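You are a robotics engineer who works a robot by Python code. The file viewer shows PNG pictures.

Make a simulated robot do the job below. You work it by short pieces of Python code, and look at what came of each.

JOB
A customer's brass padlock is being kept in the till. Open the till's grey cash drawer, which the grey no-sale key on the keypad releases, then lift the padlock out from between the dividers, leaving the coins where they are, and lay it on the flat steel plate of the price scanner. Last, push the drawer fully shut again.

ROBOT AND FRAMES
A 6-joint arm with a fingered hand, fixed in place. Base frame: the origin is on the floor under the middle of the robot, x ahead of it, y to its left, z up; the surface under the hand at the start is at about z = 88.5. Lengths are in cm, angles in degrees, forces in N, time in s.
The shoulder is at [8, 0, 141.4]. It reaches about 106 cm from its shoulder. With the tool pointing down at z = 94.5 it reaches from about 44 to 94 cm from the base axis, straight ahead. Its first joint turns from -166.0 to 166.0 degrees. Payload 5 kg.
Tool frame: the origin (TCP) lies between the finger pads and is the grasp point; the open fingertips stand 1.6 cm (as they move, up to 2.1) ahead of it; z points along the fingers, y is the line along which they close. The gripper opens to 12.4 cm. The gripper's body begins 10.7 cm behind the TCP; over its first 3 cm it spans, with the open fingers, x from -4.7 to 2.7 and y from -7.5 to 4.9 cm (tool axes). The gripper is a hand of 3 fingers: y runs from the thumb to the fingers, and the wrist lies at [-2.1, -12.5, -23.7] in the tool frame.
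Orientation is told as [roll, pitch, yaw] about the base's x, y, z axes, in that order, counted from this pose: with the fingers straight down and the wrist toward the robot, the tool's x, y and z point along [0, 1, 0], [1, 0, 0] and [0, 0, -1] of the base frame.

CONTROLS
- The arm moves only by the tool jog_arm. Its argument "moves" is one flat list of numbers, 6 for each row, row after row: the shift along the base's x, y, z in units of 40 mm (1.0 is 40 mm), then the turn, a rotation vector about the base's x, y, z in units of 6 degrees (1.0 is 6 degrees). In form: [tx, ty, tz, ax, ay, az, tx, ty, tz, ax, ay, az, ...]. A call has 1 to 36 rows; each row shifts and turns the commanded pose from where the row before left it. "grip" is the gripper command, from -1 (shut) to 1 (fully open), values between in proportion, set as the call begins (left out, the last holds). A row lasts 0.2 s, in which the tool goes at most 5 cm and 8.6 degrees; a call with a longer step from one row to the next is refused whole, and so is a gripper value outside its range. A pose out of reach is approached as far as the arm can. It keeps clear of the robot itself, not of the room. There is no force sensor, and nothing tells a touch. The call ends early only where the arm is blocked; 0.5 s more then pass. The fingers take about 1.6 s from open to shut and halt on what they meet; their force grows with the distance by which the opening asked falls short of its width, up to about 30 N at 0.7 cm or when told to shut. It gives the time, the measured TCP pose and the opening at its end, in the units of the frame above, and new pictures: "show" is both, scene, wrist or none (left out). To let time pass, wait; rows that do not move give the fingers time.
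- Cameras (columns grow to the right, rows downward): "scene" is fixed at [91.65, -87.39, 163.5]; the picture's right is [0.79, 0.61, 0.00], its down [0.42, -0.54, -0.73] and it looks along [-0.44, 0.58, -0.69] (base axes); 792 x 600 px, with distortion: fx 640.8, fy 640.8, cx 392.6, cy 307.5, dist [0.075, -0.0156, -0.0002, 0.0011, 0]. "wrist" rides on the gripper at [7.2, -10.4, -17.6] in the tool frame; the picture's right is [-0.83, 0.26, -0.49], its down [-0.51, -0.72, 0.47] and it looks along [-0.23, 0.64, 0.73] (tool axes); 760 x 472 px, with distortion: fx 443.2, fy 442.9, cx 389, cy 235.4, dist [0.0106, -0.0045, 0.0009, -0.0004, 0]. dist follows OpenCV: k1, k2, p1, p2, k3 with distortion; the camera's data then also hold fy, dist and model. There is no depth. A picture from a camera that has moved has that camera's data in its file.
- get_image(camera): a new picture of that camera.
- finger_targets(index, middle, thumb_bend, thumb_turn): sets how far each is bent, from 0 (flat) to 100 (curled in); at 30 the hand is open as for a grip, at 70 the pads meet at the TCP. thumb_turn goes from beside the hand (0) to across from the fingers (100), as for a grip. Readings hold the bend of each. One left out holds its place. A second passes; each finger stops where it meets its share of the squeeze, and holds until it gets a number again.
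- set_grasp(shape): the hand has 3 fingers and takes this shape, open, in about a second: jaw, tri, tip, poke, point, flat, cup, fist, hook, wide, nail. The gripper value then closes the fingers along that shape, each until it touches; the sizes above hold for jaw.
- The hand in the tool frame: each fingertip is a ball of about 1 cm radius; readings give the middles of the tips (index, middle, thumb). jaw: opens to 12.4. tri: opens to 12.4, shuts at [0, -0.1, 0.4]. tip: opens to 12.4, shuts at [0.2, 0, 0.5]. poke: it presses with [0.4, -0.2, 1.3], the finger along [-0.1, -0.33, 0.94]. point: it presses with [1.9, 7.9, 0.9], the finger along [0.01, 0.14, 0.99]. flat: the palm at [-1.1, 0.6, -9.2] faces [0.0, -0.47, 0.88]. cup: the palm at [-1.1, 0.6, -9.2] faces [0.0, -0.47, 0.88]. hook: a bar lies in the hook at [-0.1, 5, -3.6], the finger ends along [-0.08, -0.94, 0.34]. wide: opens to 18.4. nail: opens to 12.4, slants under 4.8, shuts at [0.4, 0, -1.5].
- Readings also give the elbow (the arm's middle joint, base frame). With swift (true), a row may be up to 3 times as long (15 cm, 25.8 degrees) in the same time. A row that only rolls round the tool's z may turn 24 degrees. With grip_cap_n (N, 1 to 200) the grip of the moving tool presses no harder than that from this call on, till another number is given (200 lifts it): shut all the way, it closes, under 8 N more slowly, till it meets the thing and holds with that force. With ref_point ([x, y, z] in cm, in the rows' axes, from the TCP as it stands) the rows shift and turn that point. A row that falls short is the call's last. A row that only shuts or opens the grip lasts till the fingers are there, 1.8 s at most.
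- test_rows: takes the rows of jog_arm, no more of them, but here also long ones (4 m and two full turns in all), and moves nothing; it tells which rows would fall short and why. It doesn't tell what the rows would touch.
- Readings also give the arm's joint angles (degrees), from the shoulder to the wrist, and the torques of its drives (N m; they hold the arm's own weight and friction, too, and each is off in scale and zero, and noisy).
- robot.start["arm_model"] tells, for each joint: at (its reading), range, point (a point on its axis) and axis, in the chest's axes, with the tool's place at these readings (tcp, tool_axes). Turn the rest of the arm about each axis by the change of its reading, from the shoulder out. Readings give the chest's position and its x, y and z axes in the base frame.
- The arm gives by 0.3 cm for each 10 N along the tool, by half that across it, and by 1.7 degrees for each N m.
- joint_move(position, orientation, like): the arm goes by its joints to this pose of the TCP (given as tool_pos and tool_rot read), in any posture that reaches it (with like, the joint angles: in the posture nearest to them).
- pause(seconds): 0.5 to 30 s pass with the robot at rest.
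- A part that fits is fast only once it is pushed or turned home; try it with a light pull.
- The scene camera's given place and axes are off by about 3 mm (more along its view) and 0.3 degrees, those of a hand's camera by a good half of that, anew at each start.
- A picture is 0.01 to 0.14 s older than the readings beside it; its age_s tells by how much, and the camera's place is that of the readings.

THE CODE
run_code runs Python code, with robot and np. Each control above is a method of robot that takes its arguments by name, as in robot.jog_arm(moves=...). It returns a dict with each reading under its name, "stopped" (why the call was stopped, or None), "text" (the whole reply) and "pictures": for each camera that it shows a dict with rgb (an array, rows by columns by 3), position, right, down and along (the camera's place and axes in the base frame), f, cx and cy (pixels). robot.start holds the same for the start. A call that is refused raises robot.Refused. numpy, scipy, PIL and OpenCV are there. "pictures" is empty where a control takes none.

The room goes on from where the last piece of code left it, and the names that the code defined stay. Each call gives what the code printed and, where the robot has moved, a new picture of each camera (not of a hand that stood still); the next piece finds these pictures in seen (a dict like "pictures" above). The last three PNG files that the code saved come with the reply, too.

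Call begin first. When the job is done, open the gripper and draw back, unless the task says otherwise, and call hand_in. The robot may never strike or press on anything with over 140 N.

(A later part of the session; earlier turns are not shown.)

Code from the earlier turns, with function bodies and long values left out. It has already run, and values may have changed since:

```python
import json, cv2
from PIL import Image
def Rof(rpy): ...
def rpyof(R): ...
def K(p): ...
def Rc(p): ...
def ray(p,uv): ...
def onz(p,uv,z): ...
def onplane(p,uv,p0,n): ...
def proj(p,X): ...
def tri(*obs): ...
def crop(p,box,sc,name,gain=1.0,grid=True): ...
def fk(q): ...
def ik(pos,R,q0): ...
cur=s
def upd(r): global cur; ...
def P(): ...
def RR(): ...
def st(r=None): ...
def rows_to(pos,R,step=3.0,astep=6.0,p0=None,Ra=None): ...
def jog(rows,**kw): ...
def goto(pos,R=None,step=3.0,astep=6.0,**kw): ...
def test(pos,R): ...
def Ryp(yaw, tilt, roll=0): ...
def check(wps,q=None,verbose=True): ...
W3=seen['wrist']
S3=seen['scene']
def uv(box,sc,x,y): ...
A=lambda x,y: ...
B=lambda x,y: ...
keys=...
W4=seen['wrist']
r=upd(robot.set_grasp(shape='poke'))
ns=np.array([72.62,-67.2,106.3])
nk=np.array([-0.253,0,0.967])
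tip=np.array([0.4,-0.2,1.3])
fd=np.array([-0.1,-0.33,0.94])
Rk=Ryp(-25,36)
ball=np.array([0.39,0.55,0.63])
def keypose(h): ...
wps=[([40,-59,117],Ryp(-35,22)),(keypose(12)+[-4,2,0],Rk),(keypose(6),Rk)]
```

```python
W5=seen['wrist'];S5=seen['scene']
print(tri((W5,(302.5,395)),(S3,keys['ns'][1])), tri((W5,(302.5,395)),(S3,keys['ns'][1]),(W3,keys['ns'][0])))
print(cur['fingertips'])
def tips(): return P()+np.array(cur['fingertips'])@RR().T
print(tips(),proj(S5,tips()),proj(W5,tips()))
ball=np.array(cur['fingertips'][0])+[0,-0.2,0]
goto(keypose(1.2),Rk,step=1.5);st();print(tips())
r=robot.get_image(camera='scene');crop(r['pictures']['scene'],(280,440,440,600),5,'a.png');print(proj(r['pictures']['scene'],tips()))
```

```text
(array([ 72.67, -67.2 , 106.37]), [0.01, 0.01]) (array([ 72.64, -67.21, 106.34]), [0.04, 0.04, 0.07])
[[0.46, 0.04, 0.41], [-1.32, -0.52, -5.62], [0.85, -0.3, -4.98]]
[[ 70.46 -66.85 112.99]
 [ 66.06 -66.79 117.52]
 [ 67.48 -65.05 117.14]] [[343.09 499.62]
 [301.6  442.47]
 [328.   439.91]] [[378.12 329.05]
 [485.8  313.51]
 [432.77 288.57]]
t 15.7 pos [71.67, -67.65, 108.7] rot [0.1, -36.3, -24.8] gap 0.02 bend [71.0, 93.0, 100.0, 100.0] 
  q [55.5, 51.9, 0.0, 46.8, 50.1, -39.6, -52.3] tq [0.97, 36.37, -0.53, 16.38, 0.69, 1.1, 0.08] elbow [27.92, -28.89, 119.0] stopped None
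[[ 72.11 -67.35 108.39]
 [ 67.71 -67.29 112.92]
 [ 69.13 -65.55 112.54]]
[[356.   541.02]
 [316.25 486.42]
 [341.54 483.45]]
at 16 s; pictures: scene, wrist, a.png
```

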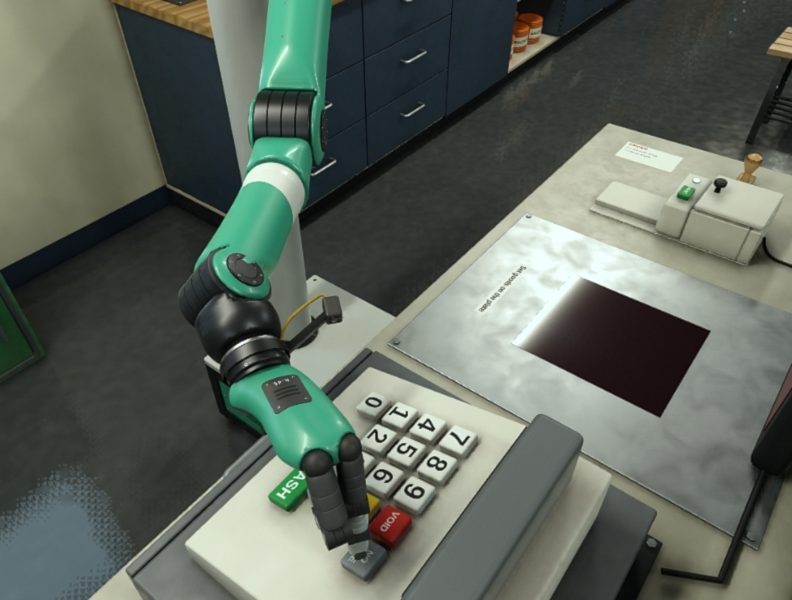

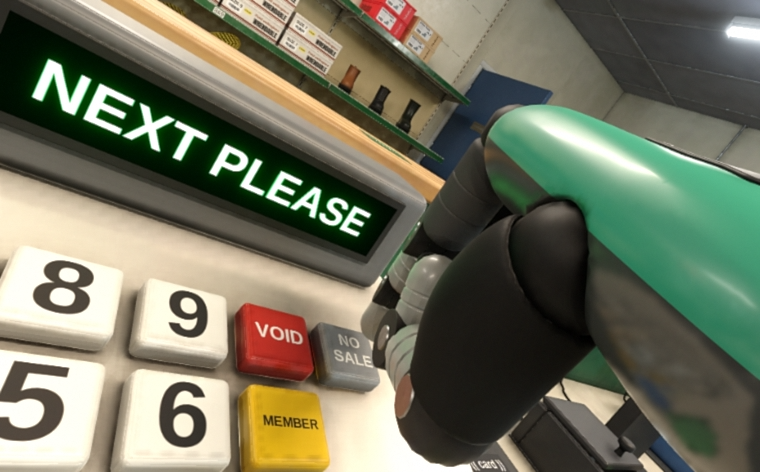

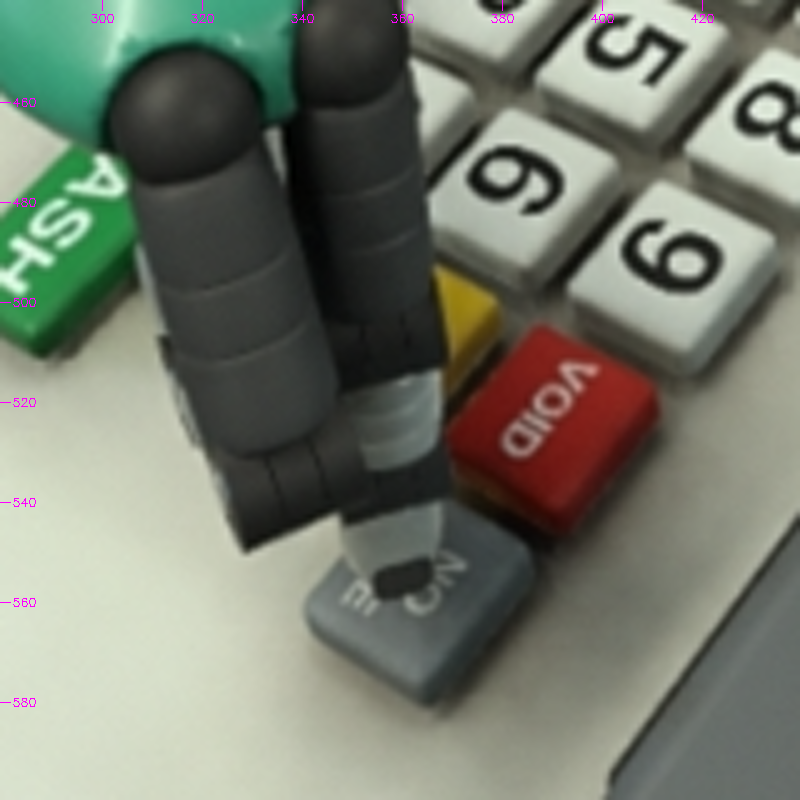

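```python
goto(keypose(0.2),Rk,step=0.5);st();print(tips())
goto(keypose(-0.35),Rk,step=0.3);st();print(tips())
r=robot.get_image(camera='scene');crop(r['pictures']['scene'],(280,440,440,600),5,'a.png')
```

```text
t 16.4 pos [71.95, -67.58, 108.05] rot [-0.1, -35.6, -25.4] gap 0.02 bend [71.0, 93.0, 100.0, 100.0] 
  q [55.1, 52.2, 0.0, 45.4, 49.3, -38.5, -52.1] tq [0.91, 36.38, -0.79, 15.99, 0.76, 1.2, 0.0] elbow [28.24, -29.05, 119.2] stopped None
[[ 72.39 -67.28 107.74]
 [ 68.05 -67.18 112.32]
 [ 69.48 -65.46 111.92]]
t 17.5 pos [72.15, -67.6, 107.44] rot [0.3, -35.9, -25.1] gap 0.02 bend [70.0, 93.0, 100.0, 100.0] 
  q [55.1, 52.9, 0.0, 42.9, 52.2, -37.7, -55.0] tq [2.15, 35.11, 0.53, 14.43, 0.48, 0.86, 0.03] elbow [28.11, -29.05, 119.59] stopped None
[[ 72.87 -67.47 107.36]
 [ 68.22 -67.25 111.68]
 [ 69.63 -65.51 111.3 ]]
at 18 s; pictures: scene, wrist, a.png
```

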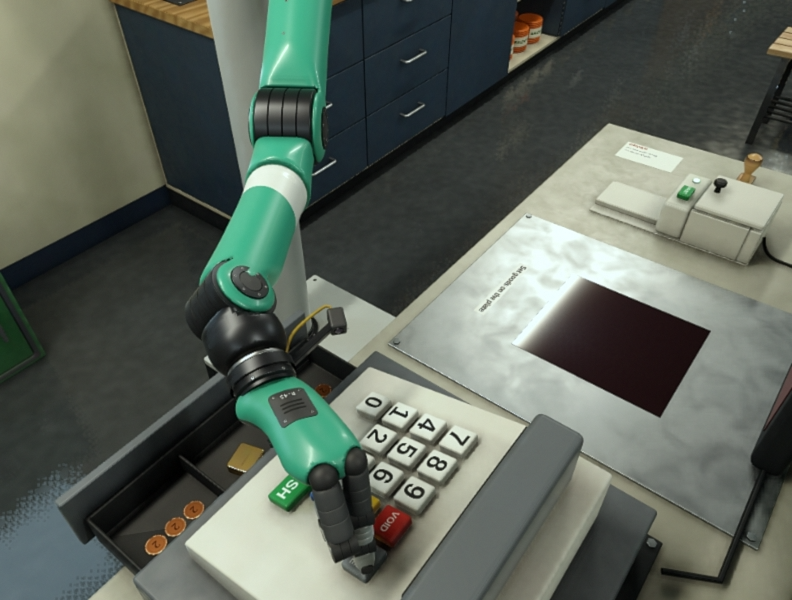

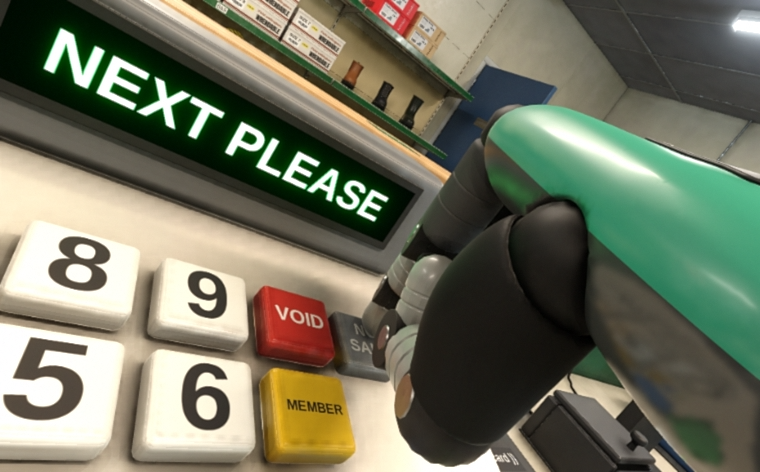

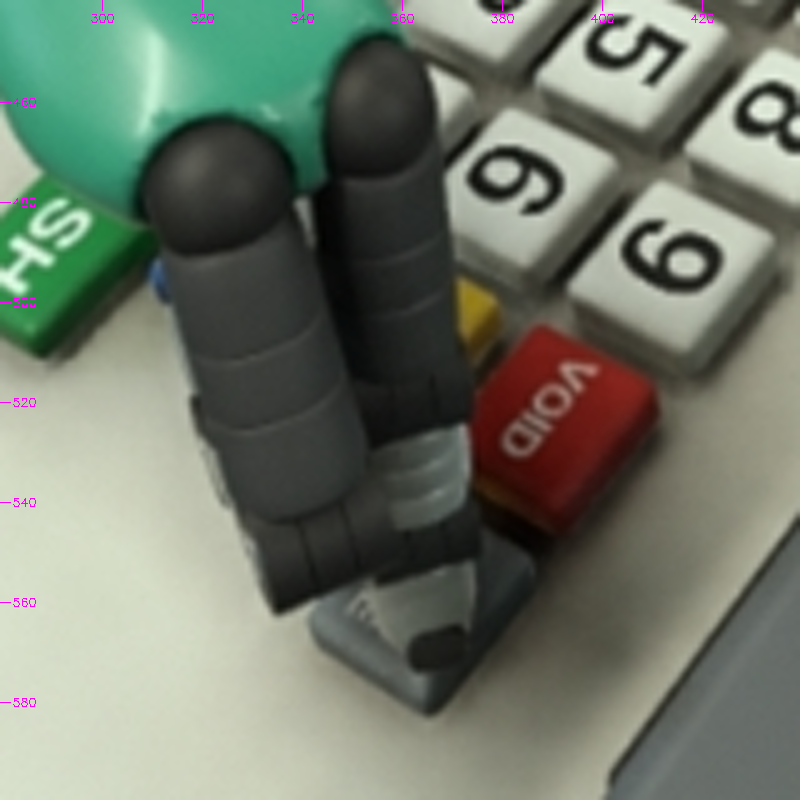

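```python
wps=[(keypose(6),Rk),(keypose(11)+[-4,2,0],Rk),([40,-59,117],Ryp(-40,16)),([28,-62,112],Ryp(-50,0))]
if check(wps):
    for p,R in wps: goto(p,R);st()
```

```text
[ 70.55 -67.57 113.49] q [ 56.11  51.81   0.    54.67  43.93 -45.4  -44.09] err 0.00 elbow [ 27.55 -29.1  118.73] wrist [ 47.85 -59.33 125.37]
[ 65.29 -65.57 118.33] q [ 58.9   46.69   0.    72.54  39.67 -56.65 -35.63] err 0.00 elbow [ 25.   -28.18 115.69] wrist [ 42.59 -57.33 130.21]
[ 40. -59. 117.] q [ 71.37  33.94   0.   109.8   24.64 -94.71 -17.99] err 0.00 elbow [ 16.45 -25.07 109.05] wrist [ 24.43 -48.71 136.39]
[ 28. -62. 112.] q [  79.12   36.59    0.    102.97   17.68 -105.48  -19.11] err 0.00 elbow [ 13.27 -27.41 110.31] wrist [ 18.35 -53.81 135.75]
t 19.0 pos [70.58, -67.64, 113.19] rot [-0.4, -36.0, -24.7] gap 0.02 bend [70.0, 93.0, 100.0, 100.0] 
  q [56.1, 51.8, 0.0, 54.3, 44.2, -45.0, -44.9] tq [0.8, 36.11, -0.42, 16.2, 0.79, 1.48, -0.07] elbow [27.55, -29.23, 118.75] stopped None
t 20.1 pos [65.32, -65.48, 118.55] rot [0.2, -36.0, -25.3] gap 0.02 bend [71.0, 93.0, 100.0, 100.0] 
  q [58.9, 46.4, 0.0, 73.2, 39.5, -56.7, -35.1] tq [1.2, 35.19, -1.05, 14.33, 0.92, 1.54, -0.04] elbow [25.02, -27.81, 115.34] stopped None
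t 22.4 pos [39.95, -58.96, 116.9] rot [0.1, -16.5, -40.0] gap 0.02 bend [71.0, 93.0, 100.0, 100.0] 
  q [71.5, 33.3, 0.0, 110.1, 25.0, -94.0, -18.0] tq [1.14, 26.55, -0.25, 11.75, 0.04, 1.51, 0.07] elbow [16.46, -24.69, 108.98] stopped None
t 23.8 pos [28.23, -62.16, 111.99] rot [0.1, 0.2, -50.1] gap 0.02 bend [71.0, 93.0, 100.0, 100.0] 
  q [79.0, 36.7, 0.0, 102.4, 17.6, -105.2, -19.0] tq [0.47, 28.38, -0.56, 11.57, -0.05, 1.0, -0.02] elbow [13.46, -27.55, 110.45] stopped None
at 24 s; pictures: scene, wrist
```

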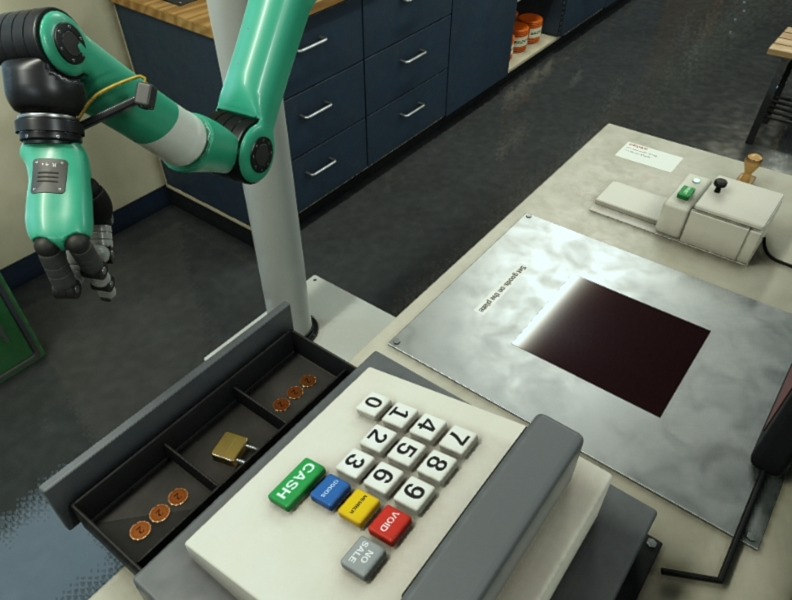

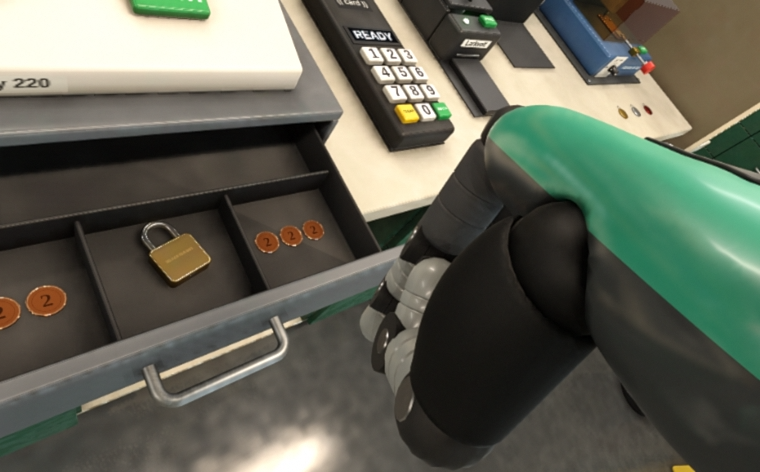

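```python
W6=seen['wrist'];S6=seen['scene']
crop(W6,(40,160,300,420),4,'a.png',1.5)
crop(S6,(140,370,300,520),6,'b.png',1.8)
crop(W6,(120,205,230,300),9,'c.png',1.4)
```

```text
at 24 s; pictures: a.png, b.png, c.png
```

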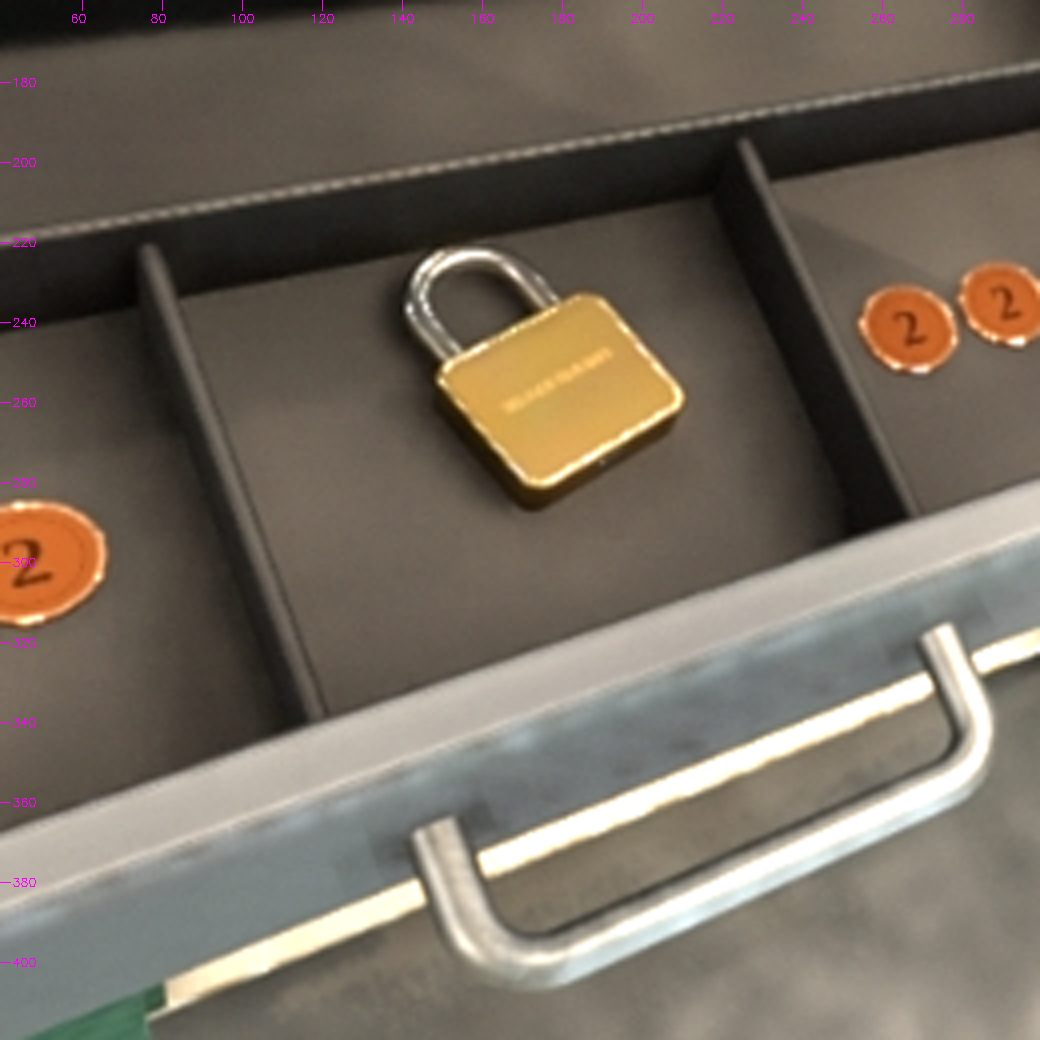

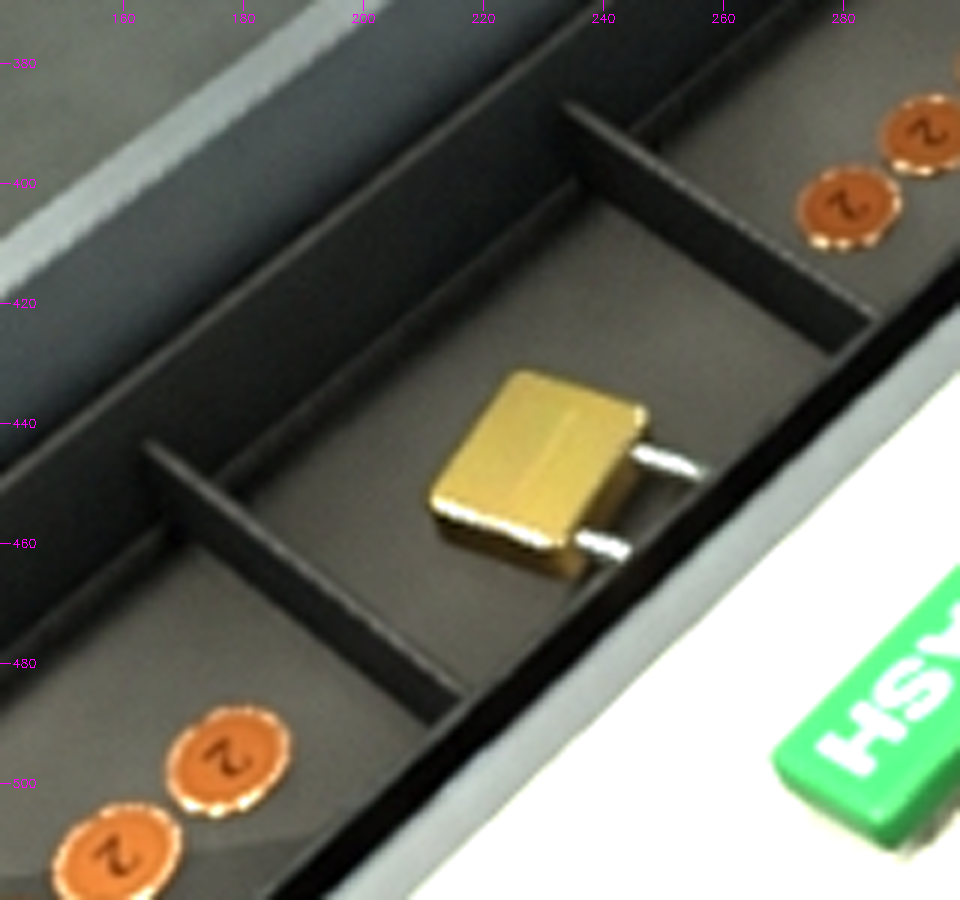

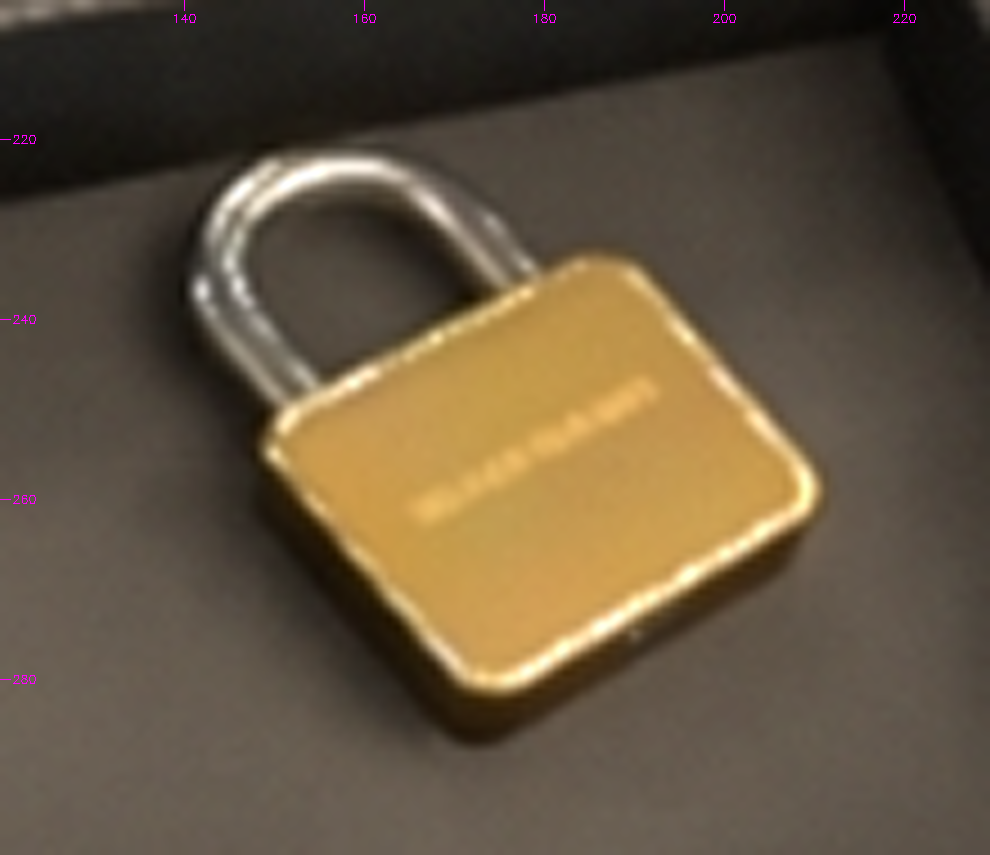

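```python
A=lambda x,y:uv((40,160),4,x,y);B=lambda x,y:uv((140,370),6,x,y);C=lambda x,y:uv((120,205),9,x,y)
cor={'bl':(C(485,705),B(519,365)),'br':(C(835,495),B(423,505)),'tr':(C(608,240),B(562,553)),'tl':(C(250,438),B(652,408))}
LC={}
for k,(a,b) in cor.items():
    X,e=tri((W6,a),(S6,b));LC[k]=X;print(k,X,e)
print('centre',tri((W6,C(538,452)),(S6,B(545,455))))
print('coinR',tri((W6,A(909,328)),(S6,B(229,758))))
print('coinL',tri((W6,A(28,562)),(S6,B(848,205))))
cen=np.mean(list(LC.values()),0);print(cen,LC['bl']-LC['br'],LC['tl']-LC['tr'],LC['tl']-LC['bl'],LC['tr']-LC['br'])
print('handle',onz(W6,A(435,828),93.5),onz(W6,A(937,632),93.5),onz(W6,A(750,880),93.5))
for z in (92,92.5,93,93.5):
    print(z,'divL',onz(W6,A(148,247),z),onz(W6,A(318,716),z),onz(S6,B(568,105),z),onz(S6,B(875,320),z))
    print(z,'divR',onz(W6,A(745,142),z),onz(W6,A(912,513),z),onz(S6,B(148,443),z),onz(S6,B(465,700),z))
print('front top',[onz(W6,A(*p),97.8) for p in [(0,835),(1040,480),(0,905),(1040,520)]])
print('housing',[onz(W6,p,98) for p in [(0,138),(340,114)]])
```

```text
bl [ 41.28 -59.41  90.28] [0.01, 0.01]
br [ 42.44 -63.23  90.29] [0.03, 0.03]
tr [ 45.83 -62.19  90.27] [0.0, 0.0]
tl [ 44.58 -58.38  90.28] [0.0, 0.0]
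centre (array([ 43.67, -60.73,  90.37]), [0.0, 0.0])
coinR (array([ 43.26, -69.49,  89.14]), [0.06, 0.06])
coinL (array([ 43.22, -50.93,  89.05]), [0.05, 0.05])
[ 43.53 -60.8   90.28] [-1.16  3.82 -0.01] [-1.25  3.81  0.  ] [3.3  1.03 0.  ] [ 3.38  1.04 -0.02]
handle [ 34.51 -55.    93.5 ] [ 34.52 -64.95  93.5 ] [ 31.34 -59.55  93.5 ]
92 divL [ 47.94 -54.11  92.  ] [ 37.6 -54.1  92. ] [ 37.71 -54.31  92.  ] [ 47.93 -54.38  92.  ]
92 divR [ 47.91 -66.34  92.  ] [ 37.64 -66.22  92.  ] [ 37.6 -66.3  92. ] [ 47.97 -66.38  92.  ]
92.5 divL [ 47.66 -54.05  92.5 ] [ 37.46 -54.04  92.5 ] [ 38.08 -54.54  92.5 ] [ 48.24 -54.62  92.5 ]
92.5 divR [ 47.63 -66.11  92.5 ] [ 37.5 -66.   92.5] [ 37.98 -66.45  92.5 ] [ 48.27 -66.52  92.5 ]
93 divL [ 47.38 -53.99  93.  ] [ 37.32 -53.98  93.  ] [ 38.46 -54.77  93.  ] [ 48.54 -54.85  93.  ]
93 divR [ 47.35 -65.89  93.  ] [ 37.36 -65.78  93.  ] [ 38.36 -66.6   93.  ] [ 48.58 -66.67  93.  ]
93.5 divL [ 47.1  -53.93  93.5 ] [ 37.18 -53.92  93.5 ] [ 38.84 -55.    93.5 ] [ 48.85 -55.08  93.5 ]
93.5 divR [ 47.07 -65.67  93.5 ] [ 37.22 -65.56  93.5 ] [ 38.73 -66.74  93.5 ] [ 48.88 -66.82  93.5 ]
front top [array([ 35.81, -49.35,  97.8 ]), array([ 35.8 , -66.44,  97.8 ]), array([ 34.85, -49.12,  97.8 ]), array([ 35.  , -66.05,  97.8 ])]
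housing [array([ 51.88, -50.93,  98.  ]), array([ 51.92, -79.32,  98.  ])]
at 24 s; pictures: none, as the robot has not moved
```

```python
Z=[[0]*6]
ims=[]
for sh in ('tri','tip','nail','jaw'):
    r=upd(robot.set_grasp(shape=sh));print(sh,r['finger_gap'],r['fingertips'],r['bend'])
    for g in (-0.05,-0.35):
        r=jog(Z,grip=g,show='both');print('  ',g,r['finger_gap'],r['fingertips'],r['bend'])
    ims.append(np.hstack([cv2.resize(r['pictures']['scene']['rgb'][200:340,0:140],(420,420),interpolation=cv2.INTER_CUBIC),cv2.resize(r['pictures']['wrist']['rgb'][172:472,260:560],(420,420))]))
Image.fromarray(np.vstack([np.hstack(ims[:2]),np.hstack(ims[2:])])).save('a.png')
st()
```

```text
tri 11.62 [[1.07, 6.78, 0.48], [-1.18, 6.59, 0.59], [0.14, -6.88, 0.32]] [32.0, 33.0, 33.0, 97.0]
   -0.05 5.84 [[1.26, 3.93, 0.51], [-1.33, 3.92, 0.51], [0.0, -4.04, 0.39]] [51.0, 51.0, 51.0, 100.0]
   -0.35 3.86 [[1.17, 3.02, 0.48], [-1.28, 3.06, 0.44], [0.05, -2.9, 0.42]] [57.0, 57.0, 58.0, 100.0]
tip 11.12 [[0.12, 6.45, 0.52], [-1.37, -0.4, -5.34], [0.02, -7.04, 0.23]] [33.0, 92.0, 35.0, 98.0]
   -0.05 5.9 [[0.0, 3.81, 0.5], [-1.28, -0.43, -5.7], [0.04, -4.15, 0.43]] [51.0, 93.0, 51.0, 100.0]
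   -0.35 3.88 [[0.08, 2.73, 0.56], [-1.28, -0.43, -5.7], [0.01, -2.91, 0.31]] [57.0, 93.0, 58.0, 100.0]
nail 11.6 [[0.09, 6.82, 0.39], [-1.31, -0.38, -5.57], [-0.05, -7.06, 0.3]] [31.0, 93.0, 34.0, 98.0]
   -0.05 6.31 [[0.17, 2.79, -0.25], [-1.31, -0.36, -5.98], [0.2, -2.82, -0.7]] [62.0, 94.0, 50.0, 100.0]
   -0.35 3.97 [[0.39, 2.98, -1.49], [-1.3, -0.42, -5.62], [0.3, -3.08, -1.64]] [68.0, 93.0, 50.0, 100.0]
jaw 11.69 [[0.85, 7.12, 0.37], [-1.45, 6.82, 0.49], [0.07, -7.06, 0.27]] [30.0, 32.0, 32.0, 99.0]
   -0.05 5.85 [[0.86, 3.89, 0.5], [-1.57, 3.86, 0.47], [-0.02, -4.04, 0.26]] [51.0, 51.0, 50.0, 100.0]
   -0.35 3.81 [[0.77, 3.01, 0.57], [-1.58, 3.01, 0.52], [0.03, -3.06, 0.37]] [57.0, 57.0, 57.0, 100.0]
t 40.3 pos [28.25, -62.16, 112.01] rot [-0.1, 0.1, -50.1] gap 3.81 bend [57.0, 57.0, 57.0, 100.0] 
  q [78.9, 36.7, 0.0, 102.5, 17.4, -105.2, -19.0] tq [0.84, 28.61, -0.09, 12.32, -0.01, 1.29, 0.09] elbow [13.29, -27.37, 110.39] stopped None
at 40 s; pictures: scene, wrist, a.png
```

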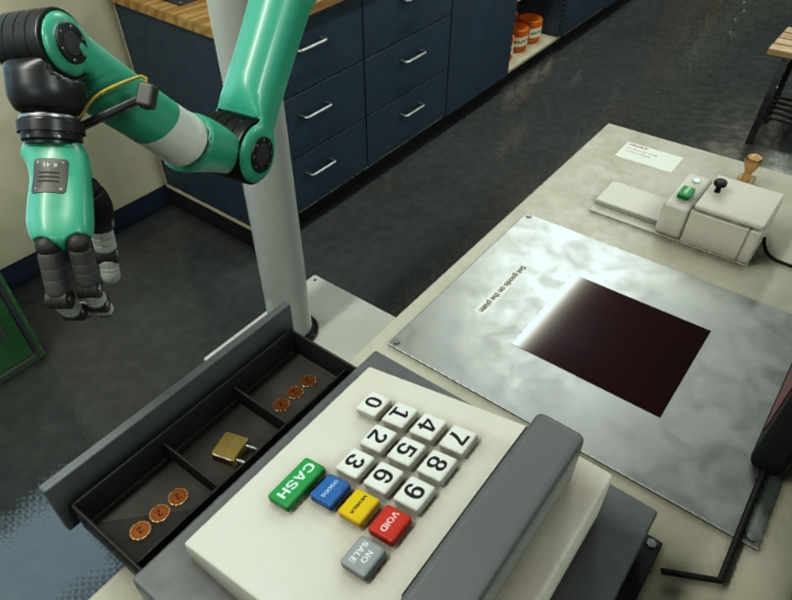

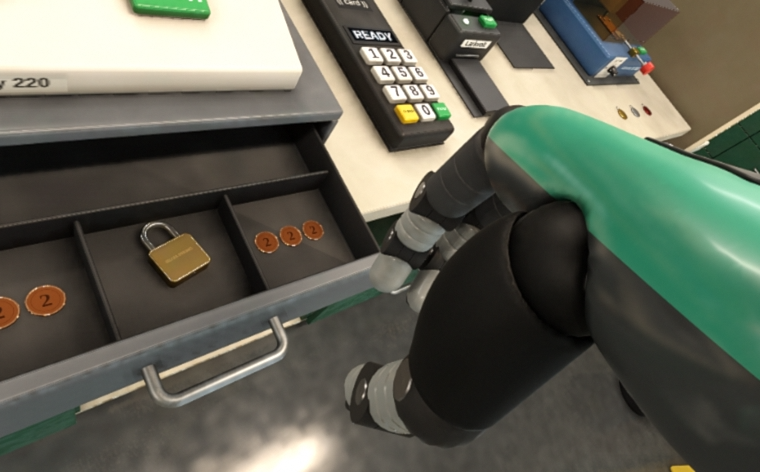

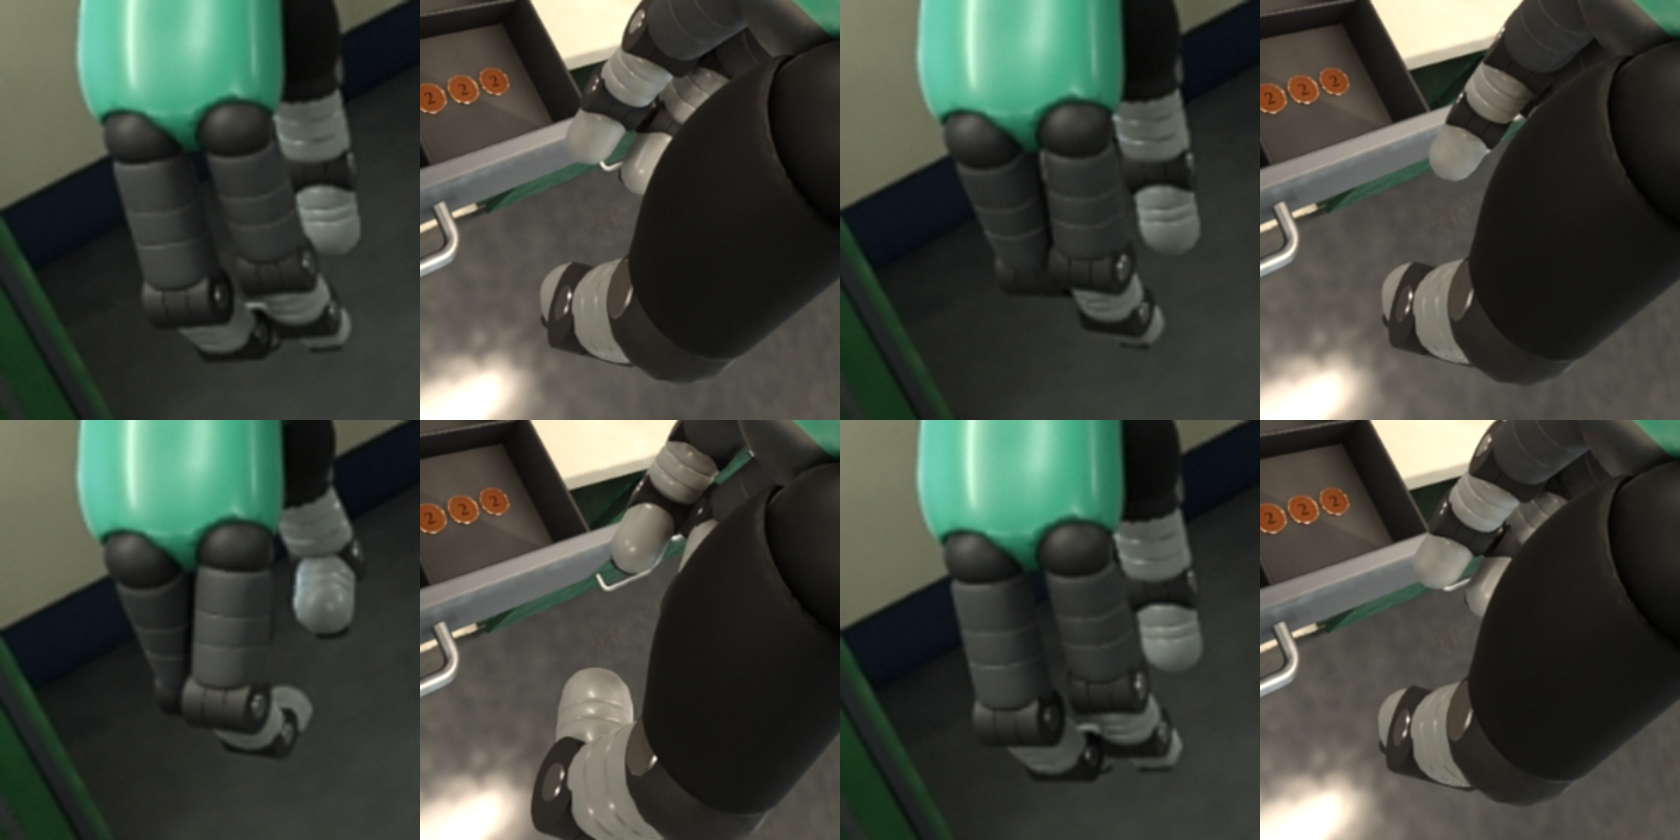

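```python
r=upd(robot.set_grasp(shape='tri'))
wps=[([41,-63,109],Ryp(-115,0))]
if check(wps):
    for p,R in wps: goto(p,R,grip=-0.17);st()
r=jog(Z,show='both');S7=r['pictures']['scene'];W7=r['pictures']['wrist'];P7=P();R7=RR();print(r['fingertips'],r['finger_gap'])
print(proj(S7,tips()))
c=proj(S7,P())[0].astype(int)
crop(S7,(c[0]-90,c[1]-110,c[0]+70,c[1]+50),6,'a.png',1.6)
crop(W7,(300,150,520,460),3,'b.png',1.4)
```

```text
[ 41. -63. 109.] q [  54.42   42.47    0.     85.31  -32.84 -104.83   45.4 ] err 0.00 elbow [ 26.   -25.16 113.33] wrist [ 44.34 -50.79 132.75]
t 44.2 pos [40.84, -62.9, 109.06] rot [0.0, 0.4, -114.9] gap 5.12 bend [53.0, 53.0, 53.0, 100.0] 
  q [54.6, 42.4, 0.0, 85.6, -32.4, -105.2, 45.2] tq [1.87, 30.19, -0.47, 13.08, -1.36, 0.99, -0.14] elbow [25.85, -25.26, 113.34] stopped None
[[1.16, 3.52, 0.51], [-1.2, 3.48, 0.53], [0.0, -3.59, 0.27]] 5.12
[[142.74 371.82]
 [138.63 357.96]
 [202.75 341.74]]
at 45 s; pictures: scene, wrist, a.png, b.png
```

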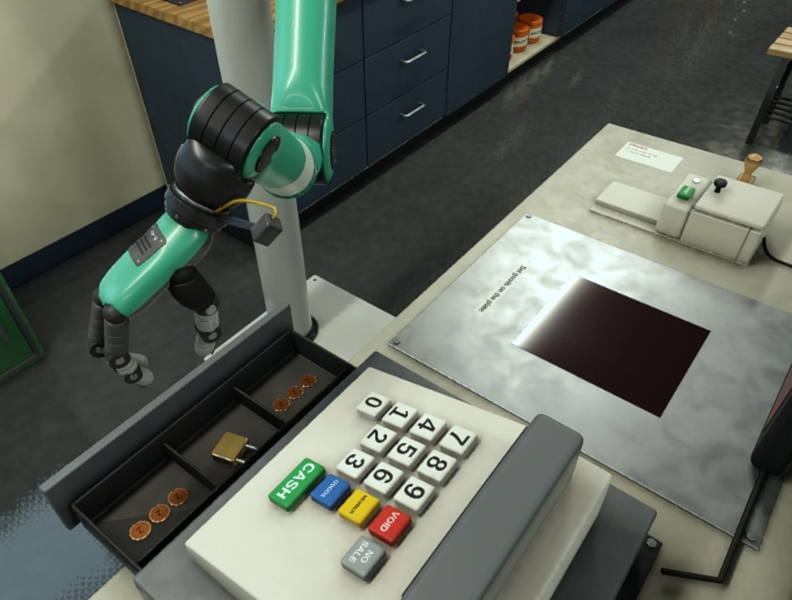

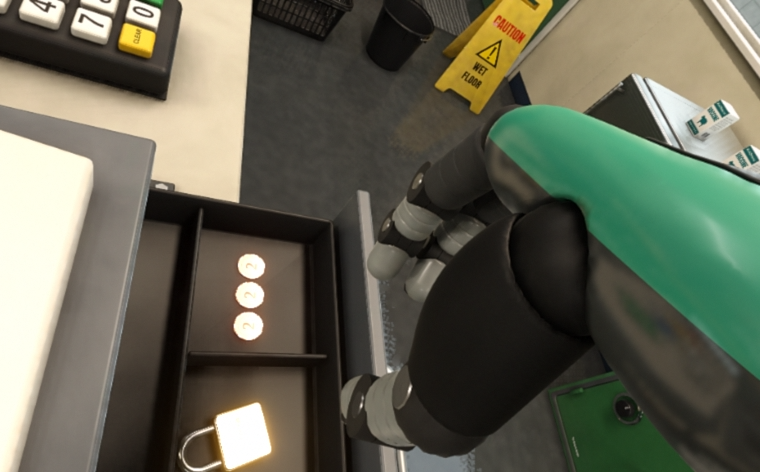

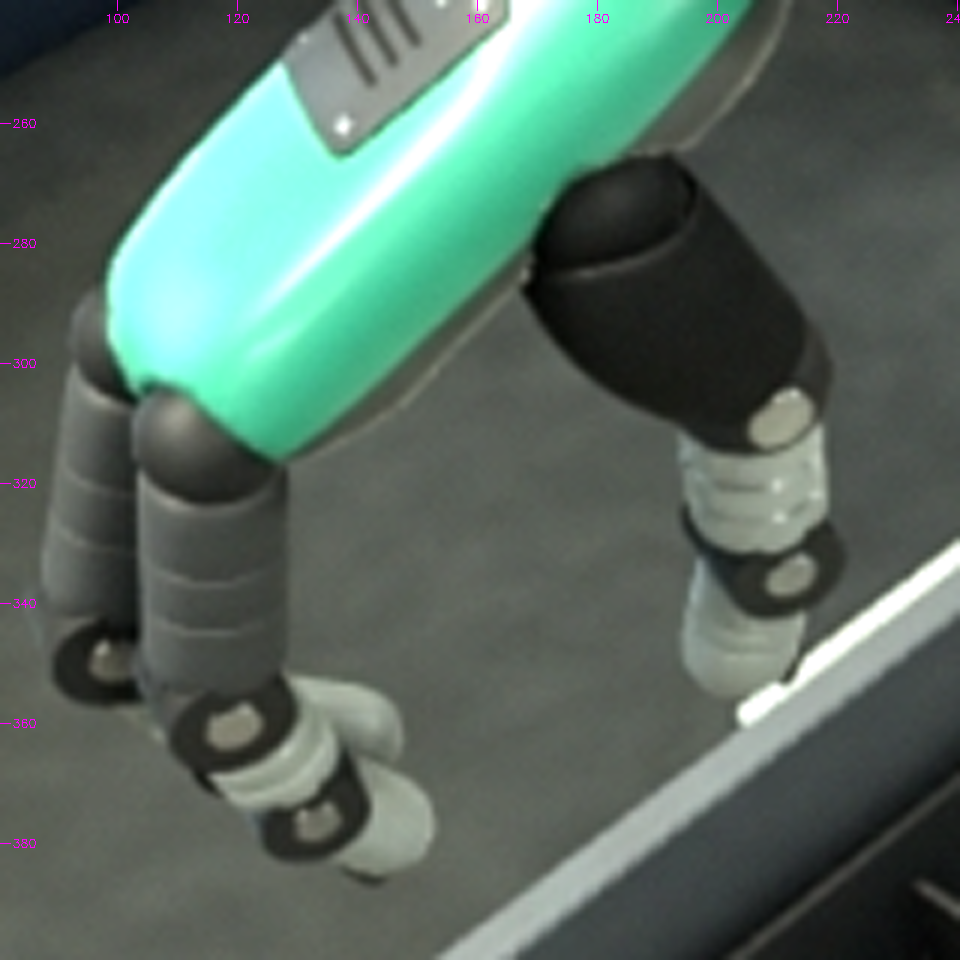

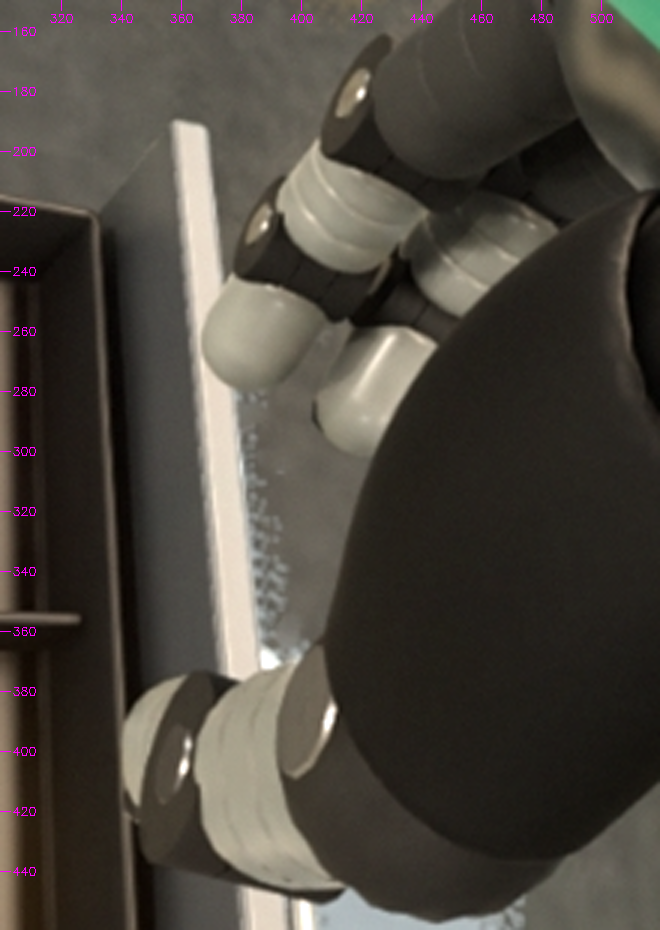

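```python
A=lambda x,y:uv((c[0]-90,c[1]-110),6,x,y);B=lambda x,y:uv((300,150),3,x,y)
for k,(a,b) in {'iPIP':(A(233,727),B(352,98)),'iDIP':(A(316,822),B(260,226)),'itip':(A(383,822),B(255,338)),'tMCP':(A(781,418),B(307,715)),'tIP':(A(790,574),B(176,762))}.items():
    X,e=tri((S7,a),(W7,b));print(k,R7.T@(X-P7),e)
crop(W7,(160,330,360,472),5,'a.png',1.0)
A6=lambda x,y:uv((40,160),4,x,y);B6=lambda x,y:uv((140,370),6,x,y)
print('divR front',tri((W7,(326,356)),(S6,B6(148,443))))
print('divR rear',tri((W7,(190,354)),(W6,A6(745,142))))
print('lock',proj(W7,list(LC.values())))
```

```text
iPIP [ 2.56  5.18 -3.87] [0.24, 0.24]
iDIP [ 2.3   4.62 -0.71] [0.24, 0.24]
itip [1.16 3.69 0.97] [0.28, 0.28]
tMCP [ 1.39 -5.17 -5.58] [0.18, 0.18]
tIP [ 0.89 -4.6  -1.24] [0.17, 0.17]
divR front (array([ 36.78, -66.15,  91.24]), [0.23, 0.23])
divR rear (array([ 47.52, -65.89,  92.72]), [0.12, 0.12])
lock [[265.71 449.77]
 [252.26 396.62]
 [204.66 412.53]
 [218.4  469.59]]
at 45 s; pictures: a.png
```

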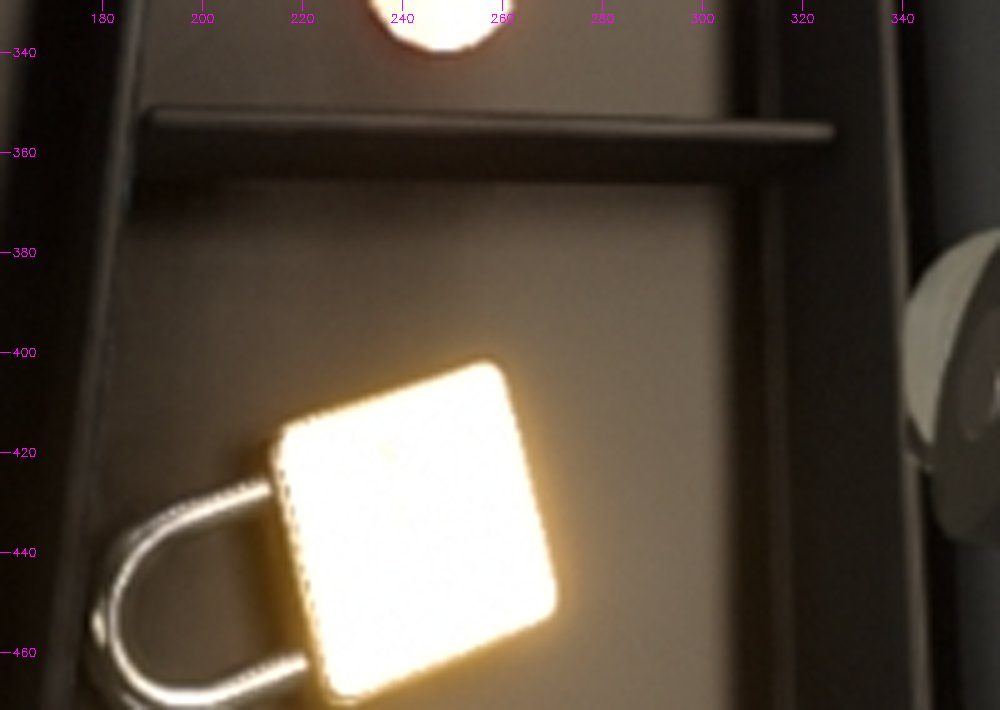

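```python
r=upd(robot.set_grasp(shape='tip'))
Rg=Ryp(-74,0)
wps=[([41.5,-58,103],Rg)]
if check(wps):
    for p,R in wps: goto(p,R,grip=-0.2);st()
r=jog(Z,show='both');S8=r['pictures']['scene'];W8=r['pictures']['wrist'];P8=P();R8=RR();print(r['fingertips'],r['finger_gap']);T8=np.array(r['fingertips'])
crop(W8,(150,230,430,472),4,'a.png',1.3)
crop(S8,(150,310,320,480),6,'b.png',1.6)
```

```text
[ 41.5 -58.  103. ] q [ 58.99  28.48   0.   100.5   -8.98 -92.9   11.63] err 0.00 elbow [ 19.99 -19.94 106.68] wrist [ 36.01 -46.59 126.75]
t 47.4 pos [41.48, -58.04, 103.17] rot [-0.2, -0.3, -74.3] gap 4.97 bend [54.0, 93.0, 54.0, 100.0] 
  q [58.9, 28.3, 0.0, 100.7, -9.4, -92.8, 11.8] tq [1.37, 27.12, -0.86, 12.62, -0.49, 1.29, -0.08] elbow [19.79, -19.78, 106.83] stopped None
[[0.11, 3.35, 0.5], [-1.31, -0.44, -5.71], [-0.03, -3.56, 0.31]] 5.02
at 48 s; pictures: scene, wrist, a.png, b.png
```

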